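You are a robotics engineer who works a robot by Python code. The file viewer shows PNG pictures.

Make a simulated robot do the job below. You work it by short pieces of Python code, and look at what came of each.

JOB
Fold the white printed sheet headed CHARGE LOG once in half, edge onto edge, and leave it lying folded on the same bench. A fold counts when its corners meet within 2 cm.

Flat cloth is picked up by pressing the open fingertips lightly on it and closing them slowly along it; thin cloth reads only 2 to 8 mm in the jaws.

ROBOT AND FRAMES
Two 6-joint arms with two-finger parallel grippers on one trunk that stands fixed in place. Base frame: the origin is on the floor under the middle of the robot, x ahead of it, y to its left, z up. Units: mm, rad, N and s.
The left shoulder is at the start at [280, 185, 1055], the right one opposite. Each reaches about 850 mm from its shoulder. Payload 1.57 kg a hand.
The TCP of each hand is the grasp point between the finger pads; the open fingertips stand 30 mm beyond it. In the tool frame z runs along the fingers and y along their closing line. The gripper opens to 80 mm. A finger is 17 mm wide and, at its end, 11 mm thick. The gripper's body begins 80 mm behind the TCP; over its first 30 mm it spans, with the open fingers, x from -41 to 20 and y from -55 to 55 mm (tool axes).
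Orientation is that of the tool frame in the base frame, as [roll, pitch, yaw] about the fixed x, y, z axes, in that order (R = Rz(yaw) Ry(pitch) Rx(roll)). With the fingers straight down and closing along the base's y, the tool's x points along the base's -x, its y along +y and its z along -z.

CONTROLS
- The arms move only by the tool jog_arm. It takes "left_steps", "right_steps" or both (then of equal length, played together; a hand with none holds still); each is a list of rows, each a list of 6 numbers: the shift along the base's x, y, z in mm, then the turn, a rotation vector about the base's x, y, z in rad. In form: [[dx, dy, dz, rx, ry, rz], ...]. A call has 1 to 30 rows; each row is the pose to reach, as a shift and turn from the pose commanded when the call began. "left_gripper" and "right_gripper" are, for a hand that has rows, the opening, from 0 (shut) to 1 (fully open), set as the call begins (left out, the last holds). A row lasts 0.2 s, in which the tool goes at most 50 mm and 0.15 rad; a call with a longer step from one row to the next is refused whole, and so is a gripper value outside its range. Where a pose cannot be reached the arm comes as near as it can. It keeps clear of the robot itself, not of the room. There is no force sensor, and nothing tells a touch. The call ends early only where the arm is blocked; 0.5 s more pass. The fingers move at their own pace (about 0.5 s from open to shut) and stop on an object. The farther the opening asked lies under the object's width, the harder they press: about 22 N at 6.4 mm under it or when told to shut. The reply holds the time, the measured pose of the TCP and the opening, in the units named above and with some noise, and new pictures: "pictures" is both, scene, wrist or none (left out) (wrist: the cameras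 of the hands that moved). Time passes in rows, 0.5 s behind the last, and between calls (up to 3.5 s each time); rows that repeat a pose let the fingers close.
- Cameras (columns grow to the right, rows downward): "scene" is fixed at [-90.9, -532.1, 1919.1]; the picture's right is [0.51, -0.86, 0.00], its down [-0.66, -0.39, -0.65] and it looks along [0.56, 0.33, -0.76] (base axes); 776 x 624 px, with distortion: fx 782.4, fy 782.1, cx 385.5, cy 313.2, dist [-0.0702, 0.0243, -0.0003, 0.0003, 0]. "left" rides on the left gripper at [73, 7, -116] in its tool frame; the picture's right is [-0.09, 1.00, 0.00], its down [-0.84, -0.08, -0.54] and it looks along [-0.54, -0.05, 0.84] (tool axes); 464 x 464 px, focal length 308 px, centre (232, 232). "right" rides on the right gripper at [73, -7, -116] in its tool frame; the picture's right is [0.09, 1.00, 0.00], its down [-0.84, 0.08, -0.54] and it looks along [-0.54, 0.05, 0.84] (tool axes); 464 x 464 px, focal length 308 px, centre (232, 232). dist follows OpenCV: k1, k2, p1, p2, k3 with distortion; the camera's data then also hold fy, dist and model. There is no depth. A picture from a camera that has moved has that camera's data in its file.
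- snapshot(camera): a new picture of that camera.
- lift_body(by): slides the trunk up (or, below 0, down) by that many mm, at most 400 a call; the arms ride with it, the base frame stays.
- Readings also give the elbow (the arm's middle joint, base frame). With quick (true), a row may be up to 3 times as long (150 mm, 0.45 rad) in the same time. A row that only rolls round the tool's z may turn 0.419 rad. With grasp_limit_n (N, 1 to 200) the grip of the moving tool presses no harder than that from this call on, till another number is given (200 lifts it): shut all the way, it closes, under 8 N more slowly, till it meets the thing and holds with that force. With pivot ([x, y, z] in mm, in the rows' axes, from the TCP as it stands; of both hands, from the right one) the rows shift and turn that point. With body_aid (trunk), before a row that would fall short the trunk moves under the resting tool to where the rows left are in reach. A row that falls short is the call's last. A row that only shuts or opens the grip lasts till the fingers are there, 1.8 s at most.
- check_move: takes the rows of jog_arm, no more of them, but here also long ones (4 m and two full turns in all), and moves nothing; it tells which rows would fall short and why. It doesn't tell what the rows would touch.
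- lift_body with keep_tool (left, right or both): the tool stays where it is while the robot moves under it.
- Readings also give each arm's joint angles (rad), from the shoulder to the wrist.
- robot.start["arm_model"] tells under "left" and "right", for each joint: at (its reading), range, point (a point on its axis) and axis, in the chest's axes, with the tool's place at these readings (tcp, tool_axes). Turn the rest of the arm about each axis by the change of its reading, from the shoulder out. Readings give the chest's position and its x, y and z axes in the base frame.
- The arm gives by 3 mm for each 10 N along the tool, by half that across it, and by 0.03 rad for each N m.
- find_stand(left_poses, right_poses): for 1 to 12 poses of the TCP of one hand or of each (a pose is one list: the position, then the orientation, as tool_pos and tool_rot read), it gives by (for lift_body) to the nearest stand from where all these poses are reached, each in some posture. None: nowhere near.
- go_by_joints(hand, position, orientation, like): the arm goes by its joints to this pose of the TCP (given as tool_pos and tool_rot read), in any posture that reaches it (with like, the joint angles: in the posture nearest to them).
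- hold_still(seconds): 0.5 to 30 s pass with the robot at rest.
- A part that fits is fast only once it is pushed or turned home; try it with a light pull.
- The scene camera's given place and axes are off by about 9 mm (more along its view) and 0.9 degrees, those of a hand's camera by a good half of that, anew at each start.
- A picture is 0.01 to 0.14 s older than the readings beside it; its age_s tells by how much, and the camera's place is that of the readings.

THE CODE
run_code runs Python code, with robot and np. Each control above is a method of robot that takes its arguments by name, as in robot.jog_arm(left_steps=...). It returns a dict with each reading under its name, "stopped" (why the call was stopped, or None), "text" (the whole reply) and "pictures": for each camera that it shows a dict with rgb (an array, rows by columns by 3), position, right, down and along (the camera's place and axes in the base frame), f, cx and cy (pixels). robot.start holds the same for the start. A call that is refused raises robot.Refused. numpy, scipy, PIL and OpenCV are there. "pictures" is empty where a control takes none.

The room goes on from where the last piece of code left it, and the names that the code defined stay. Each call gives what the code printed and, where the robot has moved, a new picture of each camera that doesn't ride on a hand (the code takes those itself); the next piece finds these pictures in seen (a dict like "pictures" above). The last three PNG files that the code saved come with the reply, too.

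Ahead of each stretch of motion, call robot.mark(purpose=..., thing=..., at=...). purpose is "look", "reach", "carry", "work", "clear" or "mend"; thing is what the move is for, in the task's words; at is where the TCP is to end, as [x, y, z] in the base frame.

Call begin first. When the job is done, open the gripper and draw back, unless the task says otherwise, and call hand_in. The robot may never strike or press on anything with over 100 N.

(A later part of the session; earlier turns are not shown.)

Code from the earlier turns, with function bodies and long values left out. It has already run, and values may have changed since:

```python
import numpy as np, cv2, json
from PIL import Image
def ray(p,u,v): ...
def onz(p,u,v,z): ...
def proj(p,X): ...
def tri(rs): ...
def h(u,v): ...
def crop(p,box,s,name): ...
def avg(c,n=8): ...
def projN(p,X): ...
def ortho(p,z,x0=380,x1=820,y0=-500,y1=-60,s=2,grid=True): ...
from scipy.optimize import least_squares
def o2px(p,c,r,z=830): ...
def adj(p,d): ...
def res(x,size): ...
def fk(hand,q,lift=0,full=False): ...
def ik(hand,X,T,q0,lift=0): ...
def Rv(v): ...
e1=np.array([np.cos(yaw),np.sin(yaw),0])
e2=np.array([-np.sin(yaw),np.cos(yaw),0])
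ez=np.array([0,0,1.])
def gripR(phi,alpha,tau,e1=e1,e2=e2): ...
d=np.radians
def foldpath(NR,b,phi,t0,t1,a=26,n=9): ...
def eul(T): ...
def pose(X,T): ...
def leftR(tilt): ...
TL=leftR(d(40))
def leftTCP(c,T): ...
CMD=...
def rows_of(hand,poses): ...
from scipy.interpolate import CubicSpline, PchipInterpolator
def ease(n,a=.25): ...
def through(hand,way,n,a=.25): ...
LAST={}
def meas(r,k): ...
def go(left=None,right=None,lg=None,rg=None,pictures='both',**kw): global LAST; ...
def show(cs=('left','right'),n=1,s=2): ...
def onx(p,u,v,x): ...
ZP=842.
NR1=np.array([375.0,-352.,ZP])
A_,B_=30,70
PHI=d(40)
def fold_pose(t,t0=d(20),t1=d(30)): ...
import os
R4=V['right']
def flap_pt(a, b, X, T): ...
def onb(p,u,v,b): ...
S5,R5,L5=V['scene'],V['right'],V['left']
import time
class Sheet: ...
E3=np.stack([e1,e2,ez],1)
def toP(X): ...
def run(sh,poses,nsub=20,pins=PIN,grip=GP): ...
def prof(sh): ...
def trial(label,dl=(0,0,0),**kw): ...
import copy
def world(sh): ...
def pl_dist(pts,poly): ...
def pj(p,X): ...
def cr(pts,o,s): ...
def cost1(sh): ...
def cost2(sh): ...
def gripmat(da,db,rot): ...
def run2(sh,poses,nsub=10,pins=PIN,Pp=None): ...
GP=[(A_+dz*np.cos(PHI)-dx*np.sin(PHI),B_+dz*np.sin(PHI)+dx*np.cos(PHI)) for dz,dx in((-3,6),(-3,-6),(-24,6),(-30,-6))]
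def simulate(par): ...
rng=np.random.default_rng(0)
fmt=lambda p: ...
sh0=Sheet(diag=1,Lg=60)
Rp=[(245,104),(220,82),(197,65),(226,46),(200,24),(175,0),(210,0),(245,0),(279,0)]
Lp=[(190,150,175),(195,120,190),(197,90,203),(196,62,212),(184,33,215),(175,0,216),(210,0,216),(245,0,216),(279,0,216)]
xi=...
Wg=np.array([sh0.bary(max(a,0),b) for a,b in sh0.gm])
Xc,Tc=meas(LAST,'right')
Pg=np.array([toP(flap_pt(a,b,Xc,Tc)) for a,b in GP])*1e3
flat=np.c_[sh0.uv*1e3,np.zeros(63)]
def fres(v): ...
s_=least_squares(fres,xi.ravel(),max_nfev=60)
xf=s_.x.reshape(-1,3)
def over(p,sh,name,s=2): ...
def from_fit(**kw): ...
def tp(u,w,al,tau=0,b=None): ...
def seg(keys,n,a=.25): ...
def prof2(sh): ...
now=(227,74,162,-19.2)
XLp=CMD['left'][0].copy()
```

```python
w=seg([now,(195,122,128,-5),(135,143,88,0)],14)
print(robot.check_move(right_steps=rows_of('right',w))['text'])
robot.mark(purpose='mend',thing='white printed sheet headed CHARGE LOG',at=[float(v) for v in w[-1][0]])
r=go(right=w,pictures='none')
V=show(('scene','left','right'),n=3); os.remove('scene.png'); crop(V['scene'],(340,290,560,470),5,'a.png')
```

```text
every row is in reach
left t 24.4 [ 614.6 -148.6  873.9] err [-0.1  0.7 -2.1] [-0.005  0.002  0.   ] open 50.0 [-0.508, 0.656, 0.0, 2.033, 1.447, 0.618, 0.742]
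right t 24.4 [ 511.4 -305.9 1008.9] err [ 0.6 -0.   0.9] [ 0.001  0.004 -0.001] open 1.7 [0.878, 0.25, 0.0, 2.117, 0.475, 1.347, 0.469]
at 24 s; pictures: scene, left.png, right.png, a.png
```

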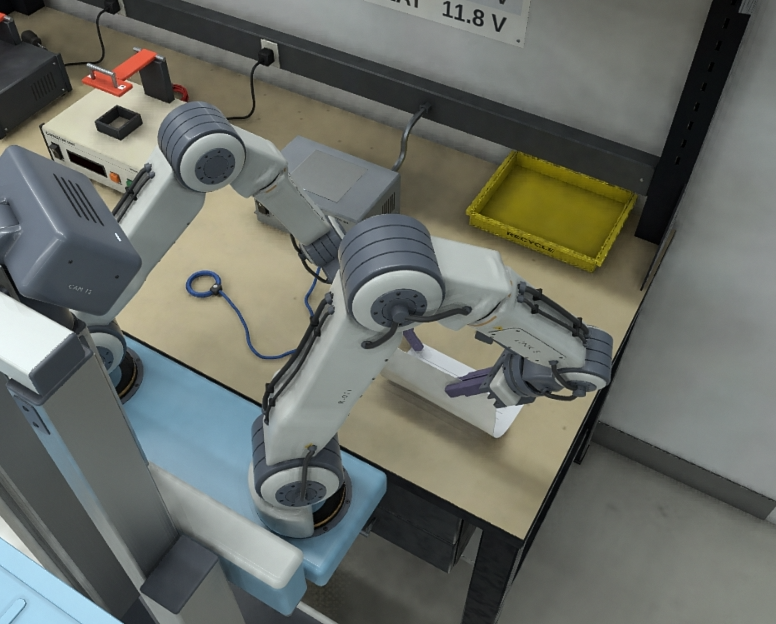

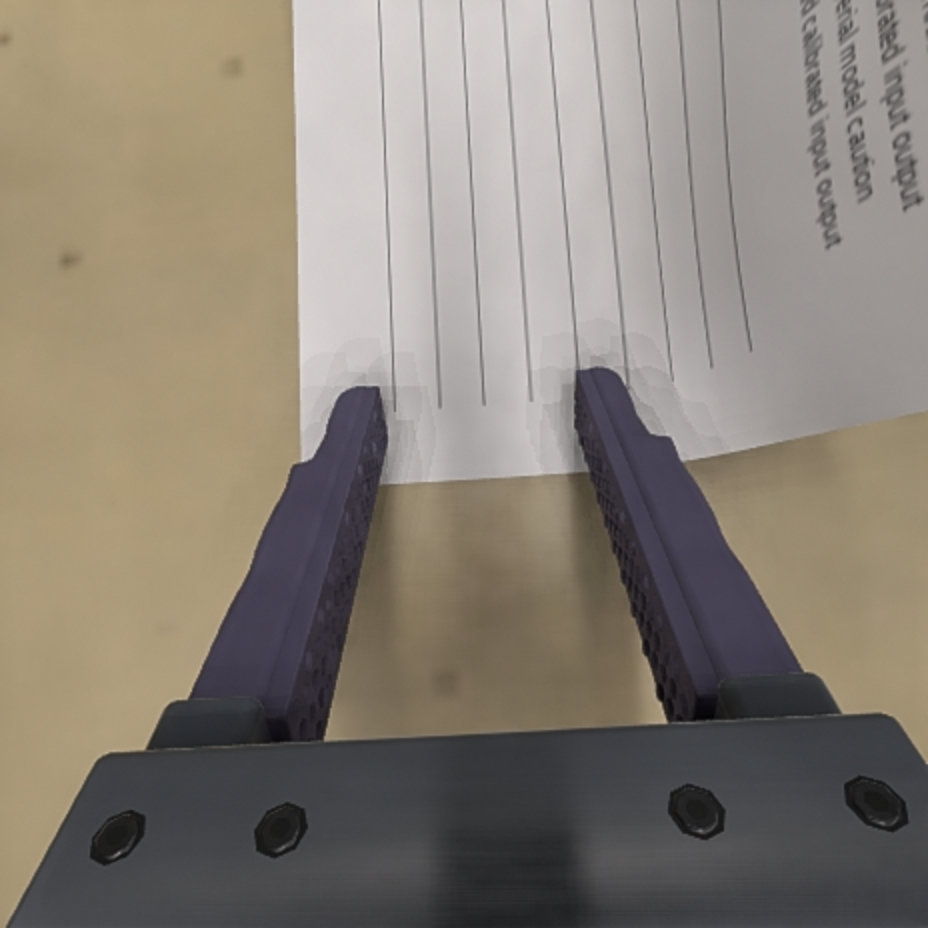

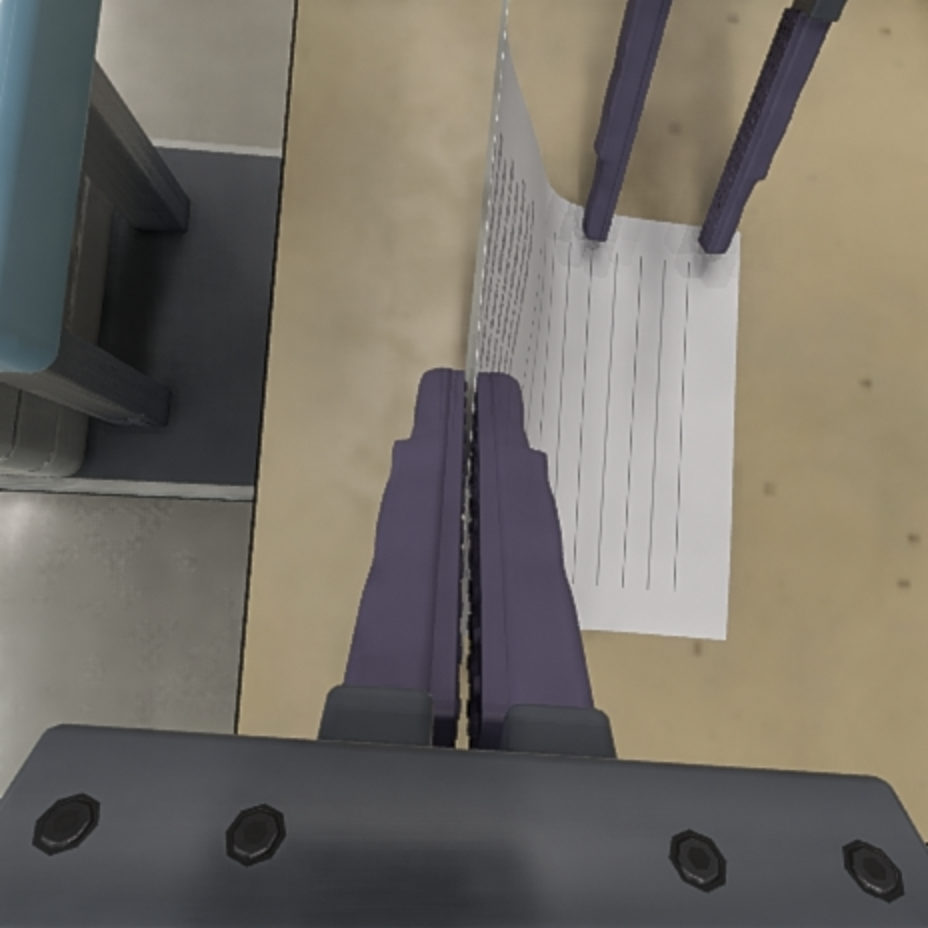

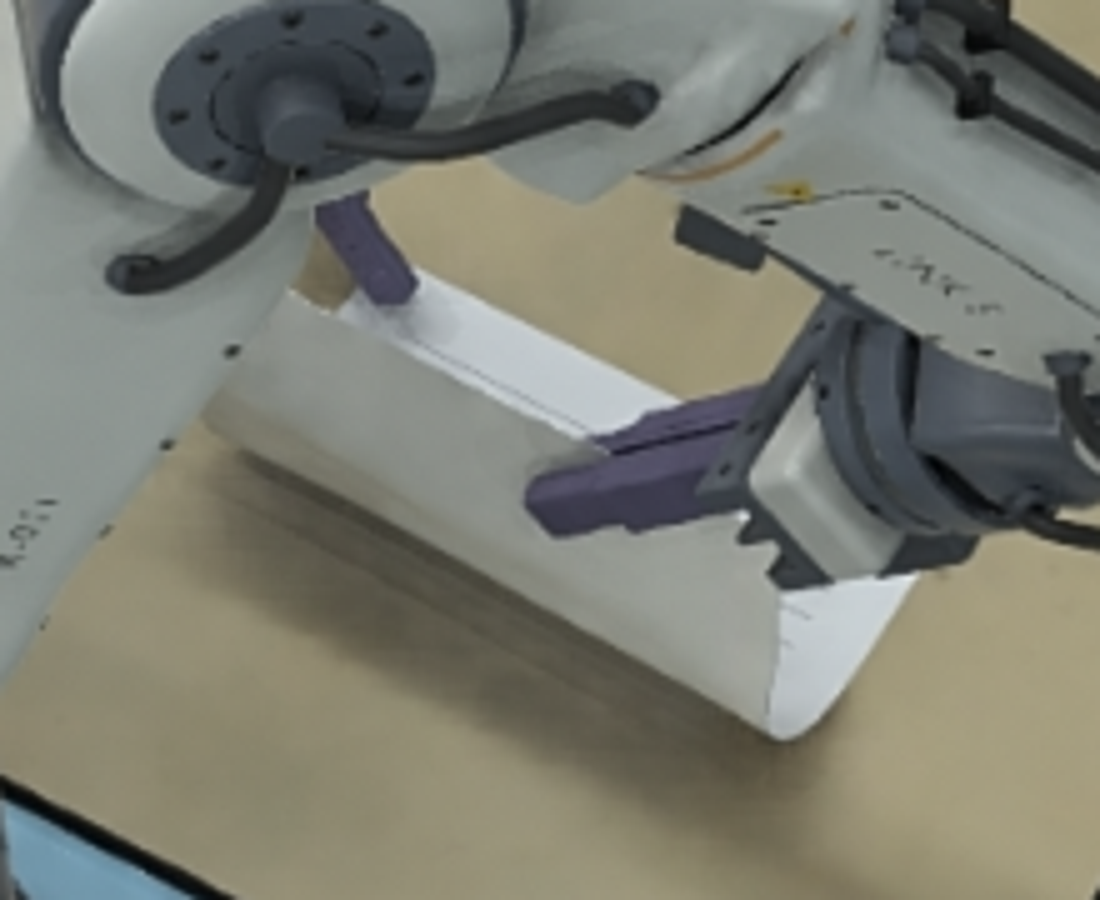

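```python
R6,L6=V['right'],V['left']
def ub(P_): q=P_-NR1; return np.array([q@e1,q@e2]).round(1)
print('FR',ub(onz(R6,*h(726,640),ZP)),'FL',ub(onz(R6,*h(741,232),ZP)),'right edge',ub(onz(R6,*h(582,629),ZP)),'left edge',ub(onz(R6,*h(620,216),ZP)))
print('before: FR',ub(onz(R4,*h(828,654),ZP)),'far',ub(onz(R4,*h(829,200),ZP)))
print('left cam far edge',ub(onz(L6,*h(301,460),ZP)),ub(onz(L6,*h(293,0),ZP)),'before',ub(onz(L5,*h(317,440),ZP)),ub(onz(L5,*h(304,0),ZP)))
print('left edge prof',[onb(R6,*h(c,r_),212) for c,r_ in((620,216),(580,207),(558,195),(548,178),(530,125),(515,75),(506,40))])
def state(**kw):
    sh=from_fit(**kw); run2(sh,[tp(*now)]*3+seg([now,(195,122,128,-5),(135,143,88,0)],14)+[tp(135,143,88)]*3,pins=[]); return sh
ENS=[state(**kw) for kw in(dict(model='sin',mu=.4,Lg=60),dict(model='lin',mu=.6,Lg=60),dict(model='sin',mu=.8,Lg=50),dict(model='lin',mu=.3,Lg=70))]
for sh in ENS: print(prof2(sh))
keys=[(135,143,88,0),(152,113,104,0),(197,97,138,-6),(234,62,168,-18),(250,35,180,-27)]
for sh in ENS:
    s2=copy.deepcopy(sh); run2(s2,seg(keys[:3],10)+[tp(*keys[2])]*2,pins=[]); print(sh.model,sh.mu,prof2(s2)); run2(s2,seg(keys[2:],10)+[tp(*keys[-1])]*2,pins=[]); print(prof2(s2))
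```

```text
FR [282.9  -8. ] FL [286.9 208.8] right edge [209.4  -7.2] left edge [219.3 209.9]
before: FR [279.  -4.] far [279.6 194.7]
left cam far edge [280.1 201.9] [276.9  54.9] before [274.2 197.4] [273.   60.7]
left edge prof [array([220.,  -4.]), array([197.,   1.]), array([183.,   9.]), array([175.,  23.]), array([159.,  59.]), array([148.,  86.]), array([142., 102.])]

   R (134,173) (136,138) (137,103) (140,68) (151,35) (175,10) (209,0) (244,0) (278,0) b=-4
   L (128,173|216) (130,138|216) (134,103|216) (141,69|216) (157,38|216) (183,15|215) (216,2|214) (251,0|213) (286,0|212)

   R (135,173) (136,138) (138,103) (140,68) (151,35) (175,10) (208,0) (243,0) (278,0) b=-2
   L (127,173|216) (128,138|216) (131,103|216) (139,69|216) (155,38|216) (180,14|216) (213,2|215) (248,0|214) (283,0|214)

   R (134,173) (135,138) (138,103) (141,69) (151,35) (175,9) (209,0) (244,0) (278,0) b=-1
   L (129,173|216) (130,138|216) (133,103|216) (140,69|216) (153,37|216) (178,12|216) (211,0|216) (246,0|215) (281,0|215)

   R (133,173) (134,138) (131,103) (135,69) (150,38) (176,14) (208,2) (241,0) (275,0) b=-32
   L (153,174|215) (158,139|214) (167,105|213) (181,73|210) (202,45|207) (228,23|201) (259,9|194) (293,2|186) (327,0|177)
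sin 0.4 
   R (215,122) (190,97) (165,73) (142,47) (142,12) (175,0) (210,0) (245,0) (280,0) b=-5
   L (223,114|216) (194,95|216) (166,74|216) (145,46|216) (150,11|216) (183,0|215) (218,0|214) (253,0|212) (288,0|211)

   R (274,66) (241,55) (208,45) (174,36) (144,19) (175,4) (210,0) (245,0) (280,0) b=-4
   L (287,3|211) (252,0|212) (217,1|214) (182,1|215) (147,0|216) (182,0|215) (217,0|214) (252,0|213) (287,0|212)
lin 0.6 
   R (217,120) (192,95) (167,71) (141,47) (141,12) (174,0) (209,0) (244,0) (279,0) b=-3
   L (216,121|216) (187,101|216) (159,80|215) (141,50|216) (148,16|216) (180,0|216) (214,0|215) (249,0|214) (284,0|213)

   R (278,56) (245,46) (212,34) (177,38) (146,21) (174,0) (208,0) (243,0) (278,0) b=-5
   L (279,37|216) (245,44|215) (211,53|214) (176,53|214) (156,24|216) (181,0|215) (216,0|214) (251,0|212) (286,0|211)
sin 0.8 
   R (220,117) (195,93) (170,68) (145,43) (140,9) (174,0) (209,0) (244,0) (279,0) b=-2
   L (224,111|216) (196,91|216) (167,70|216) (143,45|216) (143,10|216) (177,0|216) (212,0|215) (247,0|215) (281,0|214)

   R (281,47) (247,38) (214,27) (181,15) (148,4) (183,0) (218,0) (253,0) (288,0) b=0
   L (282,13|214) (248,8|214) (213,7|214) (178,5|214) (143,1|213) (178,0|214) (213,0|215) (248,0|216) (283,0|216)
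lin 0.3 
   R (215,121) (191,96) (165,73) (145,44) (154,10) (186,0) (219,0) (253,0) (286,0) b=-43
   L (222,114|216) (198,88|216) (182,58|215) (184,23|211) (212,3|203) (245,0|194) (279,0|184) (312,0|174) (346,0|165)

   R (274,67) (241,54) (207,52) (172,54) (149,28) (173,6) (205,1) (236,0) (268,0) b=-47
   L (296,16|210) (264,28|214) (230,36|219) (201,18|219) (229,1|207) (261,0|193) (293,0|179) (325,0|165) (357,0|150)
at 24 s; pictures: none, as the robot has not moved
```

```python
keys=[(135,143,88,0),(155,113,104,0),(200,97,138,-6)]
w=seg(keys,12)
XLs=np.array([575,-85,935.])
lw=through('left',[(CMD['left'][0]+[0,25,22],TL),(XLs,TL)],8); lw+= [lw[-1]]*4
print(robot.check_move(right_steps=rows_of('right',w),left_steps=rows_of('left',lw))['text'])
robot.mark(purpose='work',thing='white printed sheet headed CHARGE LOG',at=[float(v) for v in w[-1][0]])
r=go(right=w,left=lw,lg=0.0,pictures='none')
V=show(('scene','left','right'),n=3); os.remove('scene.png'); crop(V['scene'],(340,290,560,470),5,'a.png')
```

```text
every row is in reach
left t 27.2 [573.8 -84.2 935.5] err [-1.2  0.8  0.5] [-0.005  0.001  0.001] open 0.2 [-0.394, 0.38, 0.0, 2.269, 1.311, 0.675, 0.785]
right t 27.2 [ 592.  -308.   957.8] err [0.5 0.5 1.2] [ 0.001  0.002 -0.002] open 1.7 [0.576, 0.794, 0.0, 1.518, 0.302, 1.731, 1.286]
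at 27 s; pictures: scene, left.png, right.png, a.png
```

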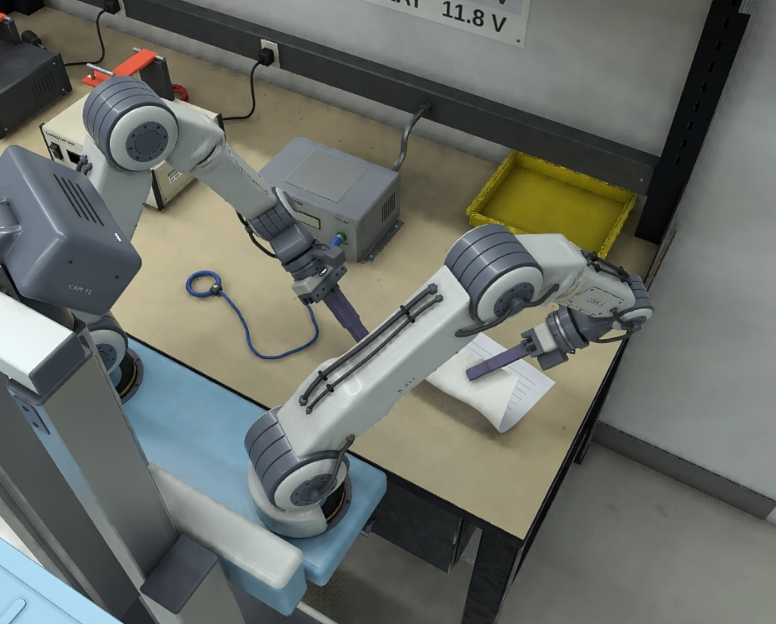

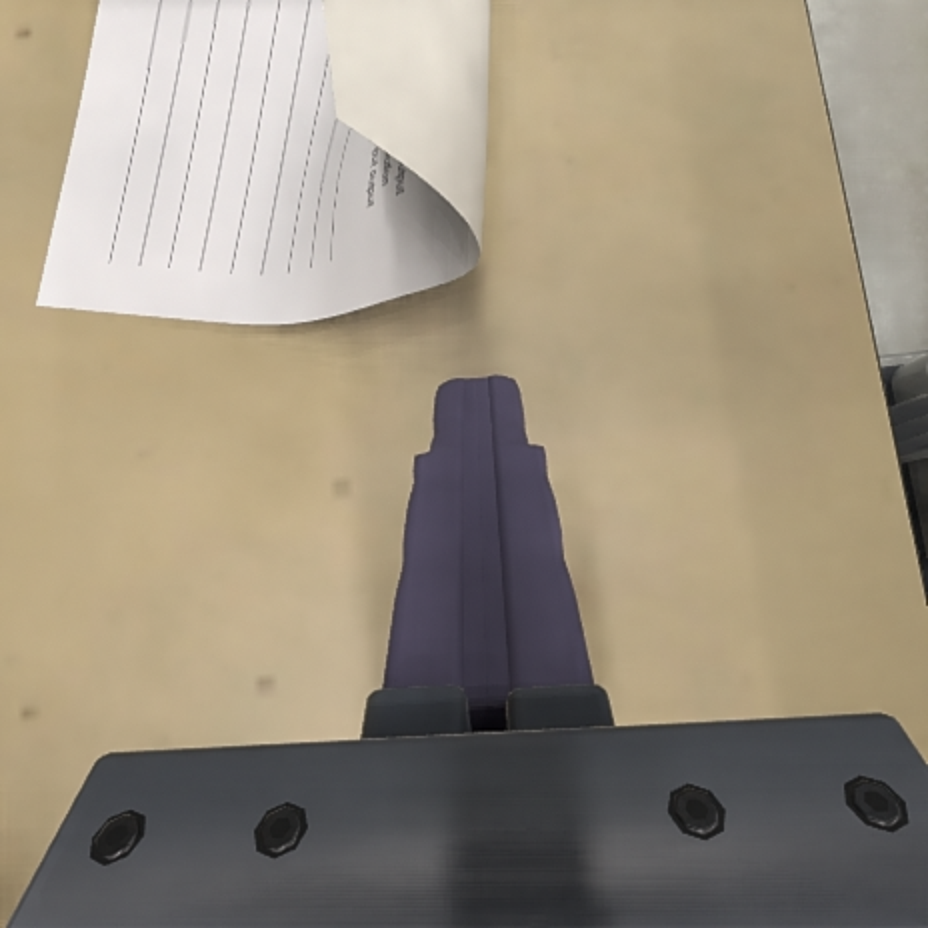

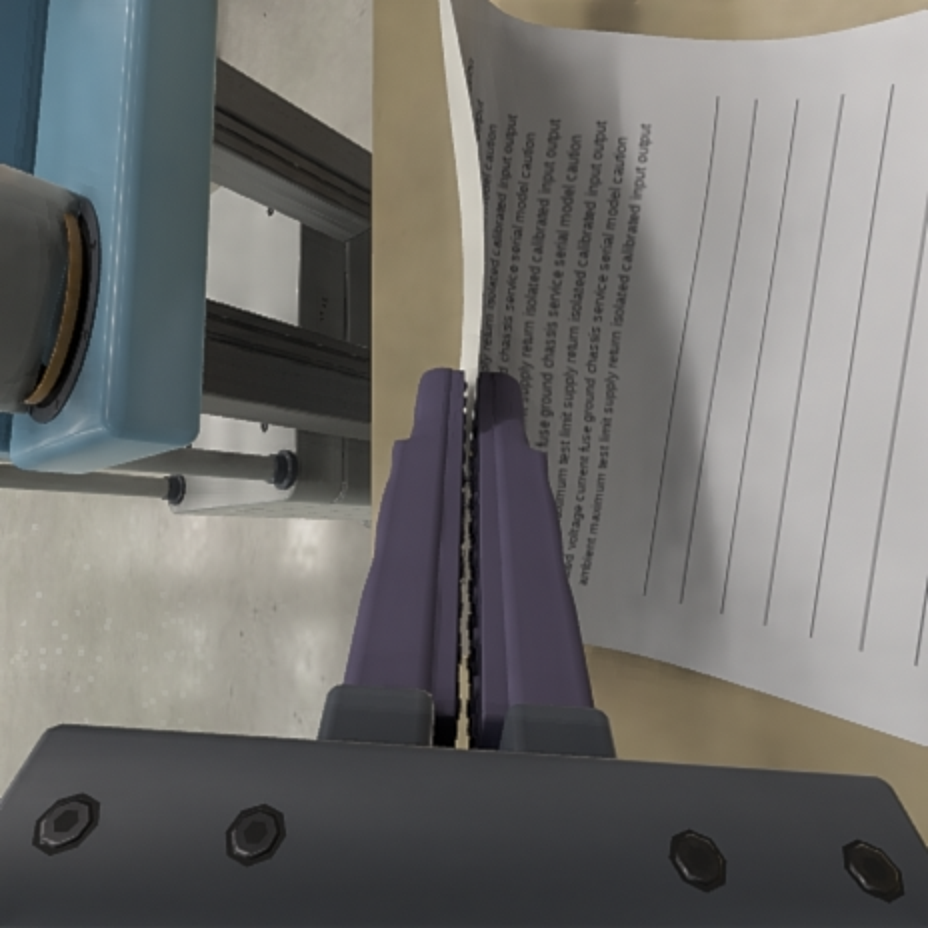

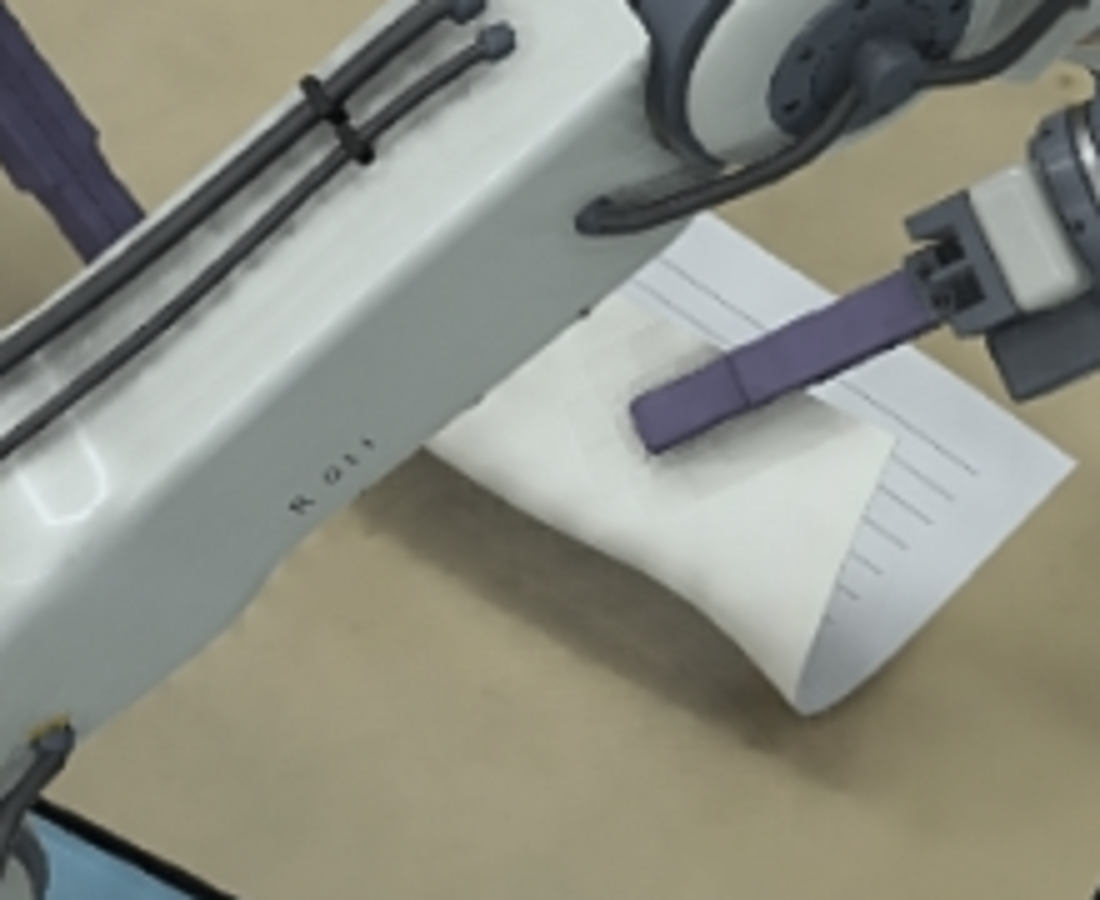

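```python
R7,L7,S7=V['right'],V['left'],V['scene']
FL=onz(L7,*h(37,305),ZP); FR=onz(S7,*cr([(1077,463)],(340,290),5)[0],ZP)
print('FL',FL.round(1),ub(FL),'FR',FR.round(1),ub(FR),np.linalg.norm(FL-FR))
print('far edge',ub(onz(L7,*h(99,0),ZP)),ub(onz(S7,*cr([(705,212)],(340,290),5)[0],ZP)))
print('left edge',[ub(onz(L7,*h(*q),ZP)) for q in((150,316),(230,323),(290,324))])
X,T=meas(LAST,'right'); print('NL rigid',flap_pt(0,216,X,T),proj(L7,flap_pt(0,216,X,T))*2,[ (ub(onz(L7,*h(336,118),z)),z-ZP) for z in(950,960,970,980)])
wB=seg(keys,12)+[tp(*keys[2])]*3
def cost3(sh):
    W=world(sh); r=[np.linalg.norm(pj(L7,W[8,6])-h(37,305))*.8,np.linalg.norm(pj(L7,W[0,6])-h(336,118))*.5,np.linalg.norm(pj(S7,W[8,0])-cr([(1077,463)],(340,290),5)[0])*1.5]
    r+=list(pl_dist(cr([(290,324),(380,300),(465,274),(480,250),(450,205),(400,162)],(0,0),2),pj(L7,W[:,6]))*.6)
    r+=list(pl_dist(cr([(893,437),(850,530),(815,620),(797,690),(808,715),(870,678),(950,600)],(340,290),5),pj(S7,W[:,0]))*1.5)
    r+=list(pl_dist(cr([(490,0),(520,20),(600,32),(740,40),(830,33),(927,10)],(0,0),2),pj(R7,W[:,6]))*.6)
    r+=list(pl_dist(cr([(590,647),(660,660),(780,698),(927,745)],(0,0),2),pj(R7,W[:,0]))*.6)
    return np.array(r)
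RES3=[]; t0=time.time()
while time.time()-t0<70:
    kw=dict(model=str(rng.choice(['sin','lin'])),mu=rng.uniform(.2,.7),Lg=rng.uniform(55,100),cb=10**rng.uniform(-2,-.5))
    sh=copy.deepcopy(ENS[1]); s1=Sheet(diag=1,ks=8e3,**kw); s1.x,s1.th,s1.P,s1.gm,s1.N=sh.x,sh.th,sh.P,sh.gm,sh.N
    run2(s1,[tp(*keys[0])]*2,pins=[]); W=world(s1); c0=np.linalg.norm(ub(W[8,6])-[287,213])
    run2(s1,wB,pins=[]); RES3.append((np.sqrt(np.mean(cost3(s1)**2)),c0,kw,s1))
RES3.sort(key=lambda z:z[0])
for z in RES3[:6]: print(np.round(z[:2],1),fmt(z[2]),prof2(z[3]))
over(L7,RES3[0][3],'a.png'); over(R7,RES3[0][3],'b.png')
```

```text
FL [ 744.7 -182.7  842. ] [363.7 181.8] FR [ 706.  -392.8  842. ] [332.2 -29.5] 213.6365654768006
far edge [338.5  45.3] [361.2 126.9]
left edge [array([316.3, 191. ]), array([283.5, 197. ]), array([259.3, 199.7])]
NL rigid [ 610.54557579 -143.63137909  955.16228462] [253.34310506 194.62462235] [(array([211.5, 196.9]), 108.0), (array([209.2, 204.6]), 118.0), (array([206.8, 212.4]), 128.0), (array([204.5, 220.1]), 138.0)]
[7.1 2.8] {'model': 'lin', 'mu': 0.33, 'Lg': 77.147, 'cb': 0.149} 
   R (219,121) (194,96) (171,70) (159,37) (177,7) (211,0) (245,0) (280,0) (314,0) b=-30
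   L (217,122|216) (196,94|216) (183,61|215) (190,27|213) (217,6|208) (251,0|201) (285,0|195) (320,0|188) (354,0|182)
[7.2 1.1] {'model': 'lin', 'mu': 0.426, 'Lg': 90.54, 'cb': 0.241} 
   R (219,121) (195,96) (171,70) (157,38) (173,7) (207,0) (241,0) (276,0) (310,0) b=-29
   L (215,123|216) (194,96|216) (180,63|216) (186,29|214) (212,7|209) (246,0|203) (280,0|196) (315,0|190) (349,0|184)
[7.2 0.2] {'model': 'sin', 'mu': 0.387, 'Lg': 86.287, 'cb': 0.03} 
   R (219,121) (194,96) (172,69) (159,37) (176,7) (210,0) (244,0) (279,0) (313,0) b=-25
   L (215,123|216) (194,96|216) (180,64|216) (184,29|214) (210,7|210) (244,0|204) (279,0|199) (313,0|193) (347,0|188)
[7.3 3.9] {'model': 'sin', 'mu': 0.419, 'Lg': 92.561, 'cb': 0.031} 
   R (219,121) (195,96) (172,69) (159,37) (176,7) (210,0) (244,0) (279,0) (313,0) b=-24
   L (214,125|216) (193,97|216) (179,65|216) (183,30|214) (209,7|210) (242,0|205) (277,0|200) (312,0|195) (346,0|189)
[7.3 1.5] {'model': 'sin', 'mu': 0.394, 'Lg': 88.0, 'cb': 0.254} 
   R (219,121) (194,96) (171,70) (158,37) (174,7) (208,0) (242,0) (277,0) (311,0) b=-28
   L (216,123|216) (194,95|216) (181,63|216) (185,28|214) (212,6|209) (246,0|203) (280,0|197) (315,0|191) (349,0|185)
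[7.6 2.5] {'model': 'sin', 'mu': 0.367, 'Lg': 82.746, 'cb': 0.253} 
   R (219,121) (194,96) (171,70) (157,38) (173,7) (207,0) (242,0) (276,0) (310,0) b=-28
   L (217,122|216) (195,95|216) (181,63|215) (185,28|214) (211,6|209) (245,0|203) (280,0|197) (314,0|190) (348,0|184)
at 27 s; pictures: a.png, b.png
```

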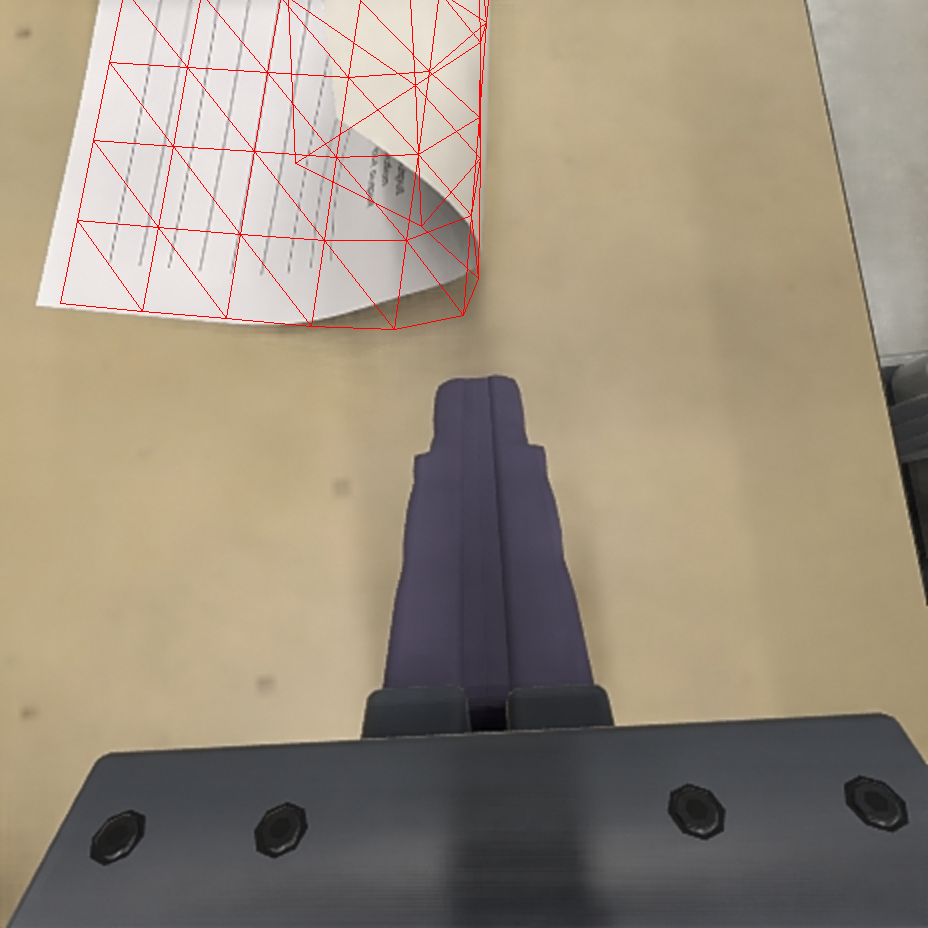

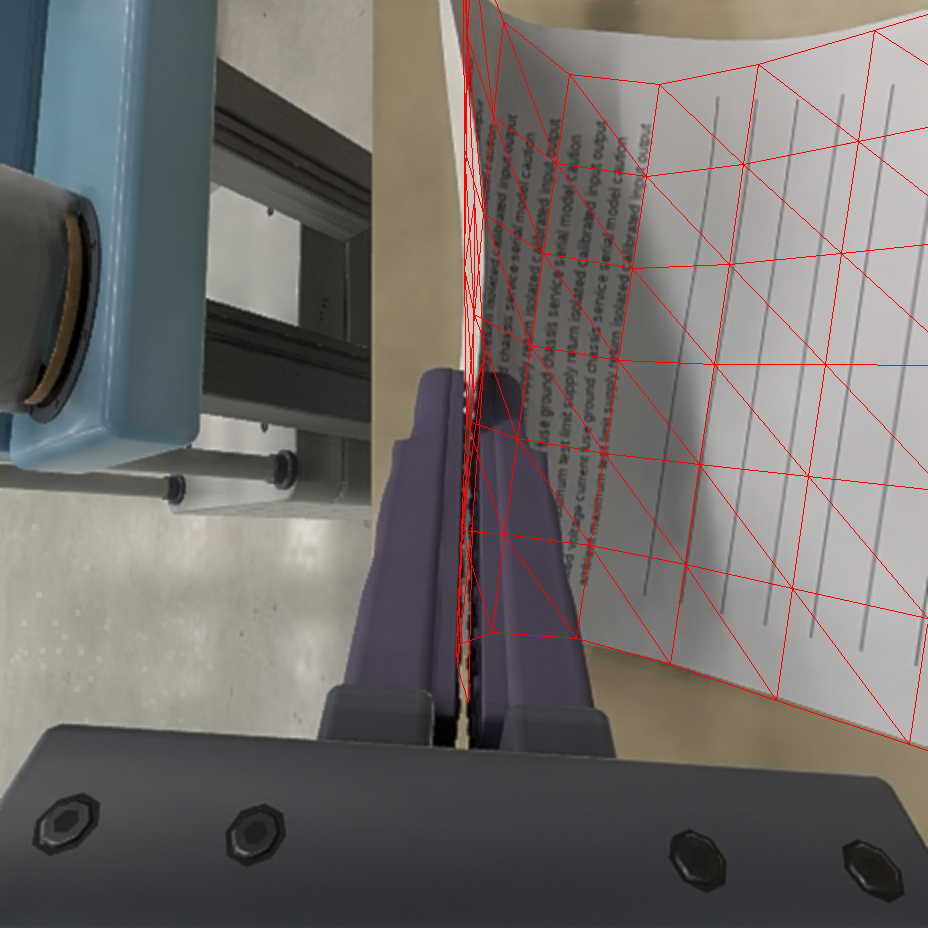

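```python
Lends=[(331,261),(310,268),(288,273),(261,276),(231,274),(200,271),(168,268),(139,265),(109,264)]
Rends=[(719,96),(756,99),(797,99),(843,94),(893,84)]
Rr=[(645,596),(681,603),(722,613),(766,625),(811,637),(861,651),(917,666)]
for k in range(5):
    P_,e=tri([ray(L7,*h(*Lends[k])),ray(R7,*h(*Rends[k]))]); print(147+13.4*k,ub(P_),round(P_[2]-ZP,1),np.round(e,1))
P_,e=tri([ray(L7,*h(369,207)),ray(R7,*h(647,124))]); print('text',ub(P_),round(P_[2]-ZP,1),np.round(e,1))
shf=copy.deepcopy(RES3[0][3]); x_init=shf.x.copy()*1e3
WL=np.array([shf.bary(147+13.4*k,194) for k in range(9)]); WR=np.array([shf.bary(147+13.4*k,22) for k in range(9)])
Xc,Tc=meas(LAST,'right'); Pg=np.array([toP(flap_pt(a,b,Xc,Tc)) for a,b in GP])*1e3
def fres2(v):
    x=v[:189].reshape(-1,3); shf.x=x/1e3; shf.th[:]=0; Xw=NR1+x@E3.T; oL=v[189:192]; oR=v[192:195]
    l=np.linalg.norm(x[shf.E[:,0]]-x[shf.E[:,1]],axis=1)-shf.l0*1e3
    r=[l*6,shf.ang(x)[0]*3,cost3(shf)*.6,((Wg@x-Pg)*.5).ravel(),np.minimum(0,x[:,2])*2,x[49:,2]*1.,v[189:]*.4]
    r+=[(pj(L7,WL@Xw+oL)-cr(Lends,(0,0),2)).ravel(),(pj(R7,WL[:5]@Xw+oR)-cr(Rends,(0,0),2)).ravel()*.7,(pj(R7,WR[:7]@Xw+oR)-cr(Rr,(0,0),2)).ravel()*.7]
    return np.concatenate(r)
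s_=least_squares(fres2,np.r_[x_init.ravel(),np.zeros(6)],max_nfev=40); fres2(s_.x); xf2=s_.x[:189].reshape(-1,3)
print(s_.x[189:].round(1),cost3(shf).round(0),prof2(shf)); print('grip',(Wg@xf2-Pg).round(1))
def rowang(sh):
    th=sh.ang(sh.x)[0]; out={}
    for (a,b,_,_),t in zip(sh.H,th):
        if a//7==b//7: out.setdefault(int(a//7),{})[int(min(a,b)%7)]=int(np.degrees(t))
    return '\n'.join(f'   row{k} '+str([v[j] for j in sorted(v)]) for k,v in sorted(out.items()))
print(rowang(shf)); print(rowang(RES3[0][3]))
over(L7,shf,'a.png'); over(R7,shf,'b.png')
```

```text
147.0 [239.7 183.7] 15.4 [2.1 2.1]
160.4 [249.8 181.9] 8.2 [2. 2.]
173.8 [260.8 180. ] 1.8 [2.2 2.2]
187.2 [273.4 178. ] -2.5 [2.2 2.2]
200.6 [286.6 175.3] -3.7 [2.4 2.4]
text [220.9 173.4] 31.6 [1.7 1.7]
[-1.2  0.2 -4.2  3.6 -1.8  0.7] [3. 0. 4. 1. 1. 0. 2. 1. 0. 0. 1. 1. 1. 1. 1. 0. 2. 1. 0. 2. 0. 0. 1. 0.
 0. 0.] 
   R (219,125) (195,100) (173,73) (169,38) (191,12) (224,1) (258,2) (292,0) (327,1) b=-31
   L (206,132|215) (188,102|215) (183,67|215) (206,41|211) (237,25|206) (264,4|201) (298,0|194) (333,0|188) (367,0|181)
grip [[-0.8  0.2  1. ]
 [-0.5  0.   1. ]
 [ 0.2  0.7  0.5]
 [ 0.6  0.6  0.8]]
   row1 [5, 1, 0, 9, 11, 17]
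   row2 [37, 48, 39, 37, 38, 41]
   row3 [38, 33, 29, 26, 22, 20]
   row4 [25, 21, 17, 11, 0, -6]
   row5 [19, 20, 19, 21, 29, 30]
   row6 [-3, 0, 3, 4, 6, 7]
   row7 [4, 0, 0, 0, 0, 0]
   row1 [2, 2, 1, 6, 9, 11]
   row2 [21, 29, 27, 27, 27, 27]
   row3 [44, 42, 41, 40, 39, 38]
   row4 [42, 39, 36, 33, 31, 28]
   row5 [11, 10, 9, 9, 9, 9]
   row6 [0, 0, 0, 0, 0, 0]
   row7 [0, 0, 0, 0, 0, 0]
at 27 s; pictures: a.png, b.png
```

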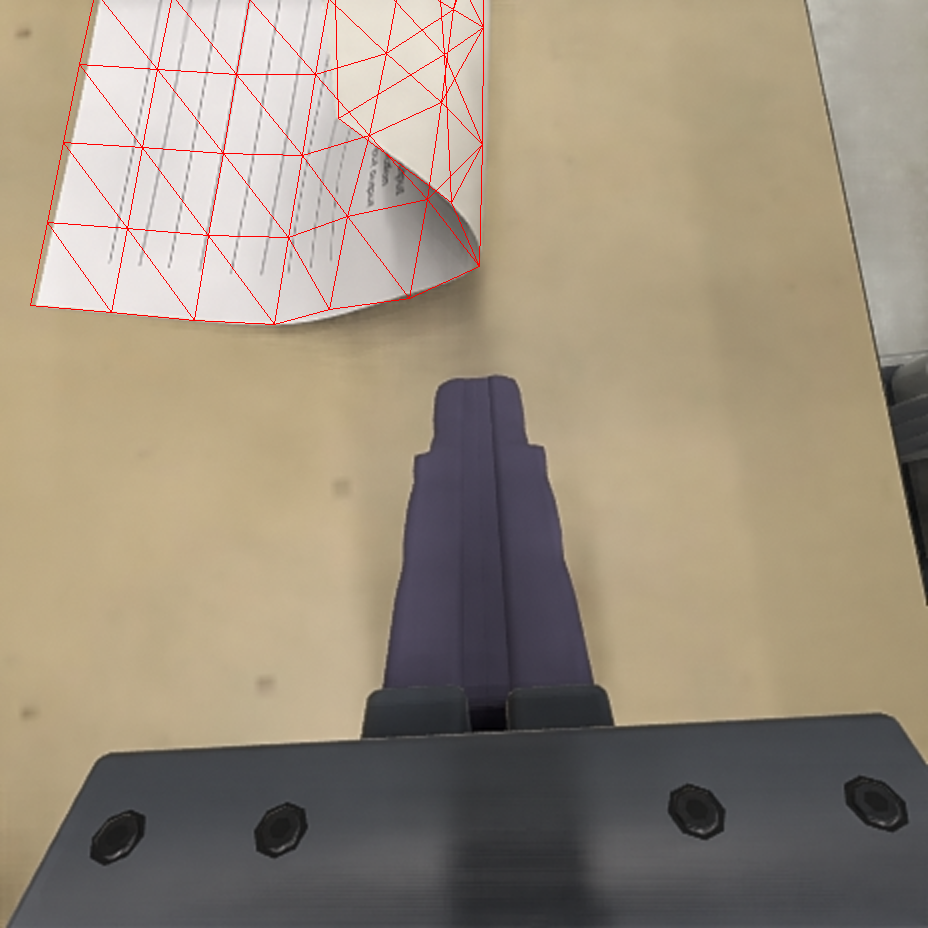

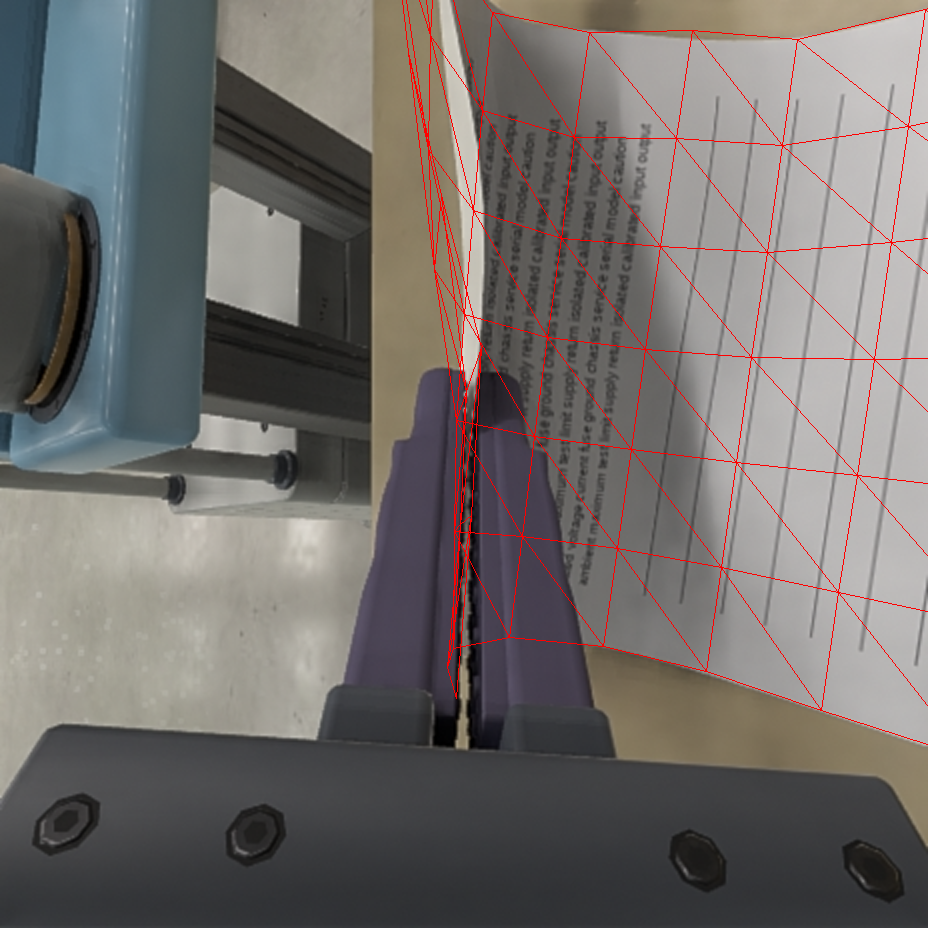

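```python
wA=seg([now,(195,122,128,-5),(135,143,88,0)],14)+[tp(135,143,88)]*3
def replay(kw):
    sh=from_fit(**kw); run2(sh,[tp(*now)]*2,pins=[],nsub=8); cz=np.sqrt(np.mean(np.sum((sh.x*1e3-xf)[14:]**2,1)))
    run2(sh,wA,pins=[],nsub=8); c0=np.linalg.norm(sh.x[62,:2]*1e3-[287,213])+np.linalg.norm(sh.x[56,:2]*1e3-[283,-4])
    run2(sh,wB,pins=[],nsub=8); c1=np.sqrt(np.mean(np.sum((sh.x*1e3-xf2)**2,1)))
    return cz*.3+c0*.3+c1,cz,c0,c1,kw,sh
RES4=[]; t0=time.time()
while time.time()-t0<110:
    RES4.append(replay(dict(model='lin',mu=rng.uniform(.2,.7),Lg=rng.uniform(50,100),cb=10**rng.uniform(-2,-.7),yld=rng.uniform(.4,1.9))))
RES4.sort(key=lambda z:z[0]); print(len(RES4))
for z in RES4[:6]: print(np.round(z[:4],1),fmt(z[4]),prof2(z[5]))
print(rowang(RES4[0][5]))
```

```text
151
[26.  17.7 40.6  8.6] {'model': 'lin', 'mu': 0.283, 'Lg': 86.119, 'cb': 0.145, 'yld': 1.611} 
   R (217,122) (192,98) (167,74) (179,41) (198,12) (230,0) (264,2) (298,1) (333,0) b=-35
   L (213,125|215) (197,94|215) (194,60|214) (211,29|210) (240,10|204) (273,0|197) (307,0|191) (341,0|184) (375,0|177)
[26.1 28.1 15.9 12.9] {'model': 'lin', 'mu': 0.23, 'Lg': 84.099, 'cb': 0.079, 'yld': 1.263} 
   R (218,121) (193,97) (169,72) (194,49) (213,19) (242,0) (277,3) (311,2) (346,1) b=-23
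   L (204,135|214) (190,103|214) (191,68|215) (213,41|212) (240,19|209) (269,0|205) (304,0|200) (339,0|196) (373,0|192)
[26.9 15.2 24.2 15.1] {'model': 'lin', 'mu': 0.258, 'Lg': 97.002, 'cb': 0.124, 'yld': 1.065} 
   R (218,121) (193,97) (169,72) (198,53) (217,23) (242,0) (277,5) (311,5) (346,4) b=-18
   L (199,141|212) (187,108|213) (190,73|215) (215,49|213) (239,24|210) (265,0|207) (300,0|204) (334,0|200) (369,0|196)
[28.  26.9 41.6  7.5] {'model': 'lin', 'mu': 0.247, 'Lg': 84.228, 'cb': 0.044, 'yld': 1.633} 
   R (217,122) (193,97) (168,73) (177,39) (187,6) (221,0) (255,3) (289,2) (323,1) b=-36
   L (214,125|216) (197,94|215) (192,60|214) (207,28|211) (235,8|205) (268,1|197) (302,0|190) (336,0|182) (370,0|174)
[28.2 11.7 32.4 14.9] {'model': 'lin', 'mu': 0.293, 'Lg': 87.244, 'cb': 0.068, 'yld': 1.158} 
   R (218,121) (193,97) (169,71) (198,52) (217,22) (244,0) (278,4) (313,3) (348,1) b=-17
   L (200,139|212) (186,107|214) (189,72|215) (212,46|213) (237,22|211) (264,0|208) (299,0|205) (334,0|201) (368,0|198)
[29.9  6.7 19.6 21.9] {'model': 'lin', 'mu': 0.319, 'Lg': 80.669, 'cb': 0.061, 'yld': 0.972} 
   R (218,121) (193,97) (172,70) (205,59) (220,28) (241,0) (276,2) (311,1) (346,0) b=-3
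   L (191,149|208) (178,117|211) (180,82|215) (205,57|215) (224,28|215) (245,0|215) (280,0|214) (315,0|214) (349,0|213)
   row1 [0, -1, 0, 11, 15, 17]
   row2 [64, 65, 51, 43, 38, 33]
   row3 [11, 12, 15, 18, 21, 23]
   row4 [30, 27, 24, 21, 18, 15]
   row5 [22, 20, 19, 17, 17, 16]
   row6 [-3, -2, -1, 0, 0, 0]
   row7 [0, 0, 0, 0, 0, 0]
at 27 s; pictures: none, as the robot has not moved
```

```python
def run3(sh,poses,pin,pinpos,nsub=8,extra=None):
    W=np.array([sh.bary(max(a,0),b) for a,b in sh.gm]+[sh.bary(*pin)])
    for (X,T),pp in zip(poses,pinpos):
        P1=np.array([toP(flap_pt(a,b,X,T)) for a,b in GP]+[[pp[0]/1e3,pp[1]/1e3,0]]); P0=np.r_[sh.P,(W@sh.x)[-1:]]
        for k in range(nsub): sh.step(W,P0+(P1-P0)*(k+1)/nsub,dt=.2/nsub)
        sh.P=P1[:-1]
pin=(260,202); UT=232
k2=[keys[2],(214,78,155,-13),(226,52,172,-22),(UT,30,180,-28)]
for z in (RES4[0],RES4[3],RES4[1]):
  for eb in(-5,0,5):
    sh=copy.deepcopy(z[5]); p0=(sh.bary(*pin)@sh.x*1e3)[:2]
    p1=np.array([UT+30-19.4,202+eb])
    n=12; s=ease(n)
    ww=seg(k2[:2],n)
    pm=np.array([p1[0]+8,p1[1]-2])
    run3(sh,ww,pin,[p0+(pm-p0)*t for t in s]); o=prof2(sh)
    ww=seg(k2[1:],8)+[tp(*k2[-1])]*2; s=np.r_[ease(8),1,1]
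    run3(sh,ww,pin,[pm+(p1-pm)*t for t in s]); print(fmt(z[4]),'eb',eb,o,prof2(sh))
```

```text
{'model': 'lin', 'mu': 0.283, 'Lg': 86.119, 'cb': 0.145, 'yld': 1.611} eb -5 
   R (234,104) (206,83) (172,76) (144,55) (123,27) (145,0) (179,0) (214,0) (249,0) b=-8
   L (252,87|214) (217,84|215) (183,78|217) (153,60|219) (144,26|220) (167,0|218) (202,0|214) (237,0|211) (271,0|207) 
   R (255,64) (223,50) (188,50) (154,48) (120,43) (117,8) (150,0) (184,0) (218,0) b=-4
   L (283,7|207) (253,23|213) (223,41|219) (190,51|225) (158,38|231) (162,4|229) (196,0|222) (230,0|214) (265,0|206)
{'model': 'lin', 'mu': 0.283, 'Lg': 86.119, 'cb': 0.145, 'yld': 1.611} eb 0 
   R (234,104) (206,83) (172,76) (144,55) (128,24) (153,0) (188,0) (223,0) (258,0) b=-3
   L (252,87|213) (217,84|215) (183,79|217) (153,61|219) (144,27|220) (166,0|219) (201,0|217) (236,0|215) (271,0|213) 
   R (255,64) (223,50) (188,50) (154,48) (120,40) (123,5) (157,0) (191,0) (225,0) b=0
   L (284,8|207) (254,24|213) (224,42|219) (192,53|225) (160,41|231) (162,6|231) (195,0|225) (230,0|219) (264,0|212)
{'model': 'lin', 'mu': 0.283, 'Lg': 86.119, 'cb': 0.145, 'yld': 1.611} eb 5 
   R (234,104) (206,83) (172,76) (145,53) (134,21) (162,0) (197,0) (231,0) (266,0) b=3
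   L (252,87|213) (217,85|215) (183,79|217) (153,61|219) (144,28|221) (166,1|221) (200,0|220) (235,0|219) (270,0|219) 
   R (255,64) (223,50) (188,50) (154,48) (121,36) (130,2) (164,0) (199,0) (233,0) b=4
   L (285,8|207) (255,25|213) (226,43|219) (193,55|225) (161,43|232) (161,8|233) (195,0|228) (229,0|223) (264,0|218)
{'model': 'lin', 'mu': 0.247, 'Lg': 84.228, 'cb': 0.044, 'yld': 1.633} eb -5 
   R (233,104) (205,84) (173,71) (147,47) (120,25) (145,0) (180,0) (214,0) (249,0) b=-8
   L (250,89|214) (215,85|216) (181,77|217) (152,58|219) (143,25|220) (167,0|218) (202,0|214) (237,0|211) (271,0|207) 
   R (255,64) (223,50) (188,48) (154,43) (119,43) (122,8) (155,0) (190,0) (224,0) b=-5
   L (281,8|209) (249,22|214) (218,38|219) (185,48|224) (153,35|229) (161,1|227) (196,0|220) (230,0|214) (264,0|207)
{'model': 'lin', 'mu': 0.247, 'Lg': 84.228, 'cb': 0.044, 'yld': 1.633} eb 0 
   R (233,104) (205,84) (173,71) (149,45) (124,21) (153,0) (187,0) (222,0) (257,0) b=-3
   L (250,90|214) (215,86|215) (181,78|217) (152,60|219) (143,26|221) (166,0|219) (201,0|217) (236,0|215) (271,0|213) 
   R (255,64) (223,50) (188,48) (154,42) (120,39) (127,5) (161,0) (196,0) (230,0) b=-1
   L (282,9|208) (251,24|214) (221,40|219) (188,50|225) (155,38|230) (161,4|229) (195,0|224) (229,0|218) (264,0|213)
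{'model': 'lin', 'mu': 0.247, 'Lg': 84.228, 'cb': 0.044, 'yld': 1.633} eb 5 
   R (233,104) (205,83) (173,71) (151,43) (129,16) (160,0) (195,0) (230,0) (265,0) b=3
   L (250,91|214) (215,87|215) (181,79|217) (152,61|219) (142,27|221) (166,1|221) (201,0|220) (235,0|219) (270,0|219) 
   R (254,65) (222,51) (188,48) (154,40) (120,35) (133,2) (168,0) (202,0) (237,0) b=4
   L (283,9|208) (253,26|213) (223,42|219) (190,53|225) (158,41|231) (160,6|231) (194,0|227) (229,0|223) (264,0|218)
{'model': 'lin', 'mu': 0.23, 'Lg': 84.099, 'cb': 0.079, 'yld': 1.263} eb -5 
   R (234,104) (205,83) (171,78) (149,51) (122,30) (139,0) (174,0) (208,0) (243,0) b=-8
   L (257,93|211) (223,93|214) (188,87|218) (162,64|220) (151,31|222) (168,0|220) (202,0|216) (237,0|211) (272,0|206) 
   R (254,65) (222,51) (188,50) (156,38) (121,39) (109,7) (142,0) (176,0) (210,0) b=-3
   L (291,12|205) (262,30|212) (231,46|219) (197,51|225) (166,38|232) (164,3|232) (197,0|223) (231,0|214) (265,0|206)
{'model': 'lin', 'mu': 0.23, 'Lg': 84.099, 'cb': 0.079, 'yld': 1.263} eb 0 
   R (234,104) (206,83) (171,78) (151,50) (125,27) (148,0) (182,0) (217,0) (252,0) b=-3
   L (257,93|211) (222,93|214) (188,87|218) (162,64|221) (151,31|223) (167,0|222) (202,0|218) (236,0|215) (271,0|212) 
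   R (254,64) (223,51) (188,51) (155,40) (121,38) (116,3) (150,0) (184,0) (219,0) b=0
   L (290,9|205) (262,29|212) (232,46|219) (198,51|226) (166,40|233) (162,5|234) (196,0|226) (230,0|219) (265,0|212)
{'model': 'lin', 'mu': 0.23, 'Lg': 84.099, 'cb': 0.079, 'yld': 1.263} eb 5 
   R (234,104) (206,83) (171,78) (153,48) (130,23) (156,0) (191,1) (226,0) (261,0) b=2
   L (257,93|211) (222,93|214) (188,88|217) (160,66|220) (151,32|223) (166,1|223) (201,0|221) (236,0|220) (271,0|218) 
   R (254,65) (222,51) (188,51) (156,39) (122,35) (124,0) (158,0) (193,0) (227,0) b=5
   L (291,10|204) (263,29|211) (233,47|218) (199,53|226) (167,41|233) (161,7|235) (195,0|229) (230,0|223) (264,0|217)
at 27 s; pictures: none, as the robot has not moved
```

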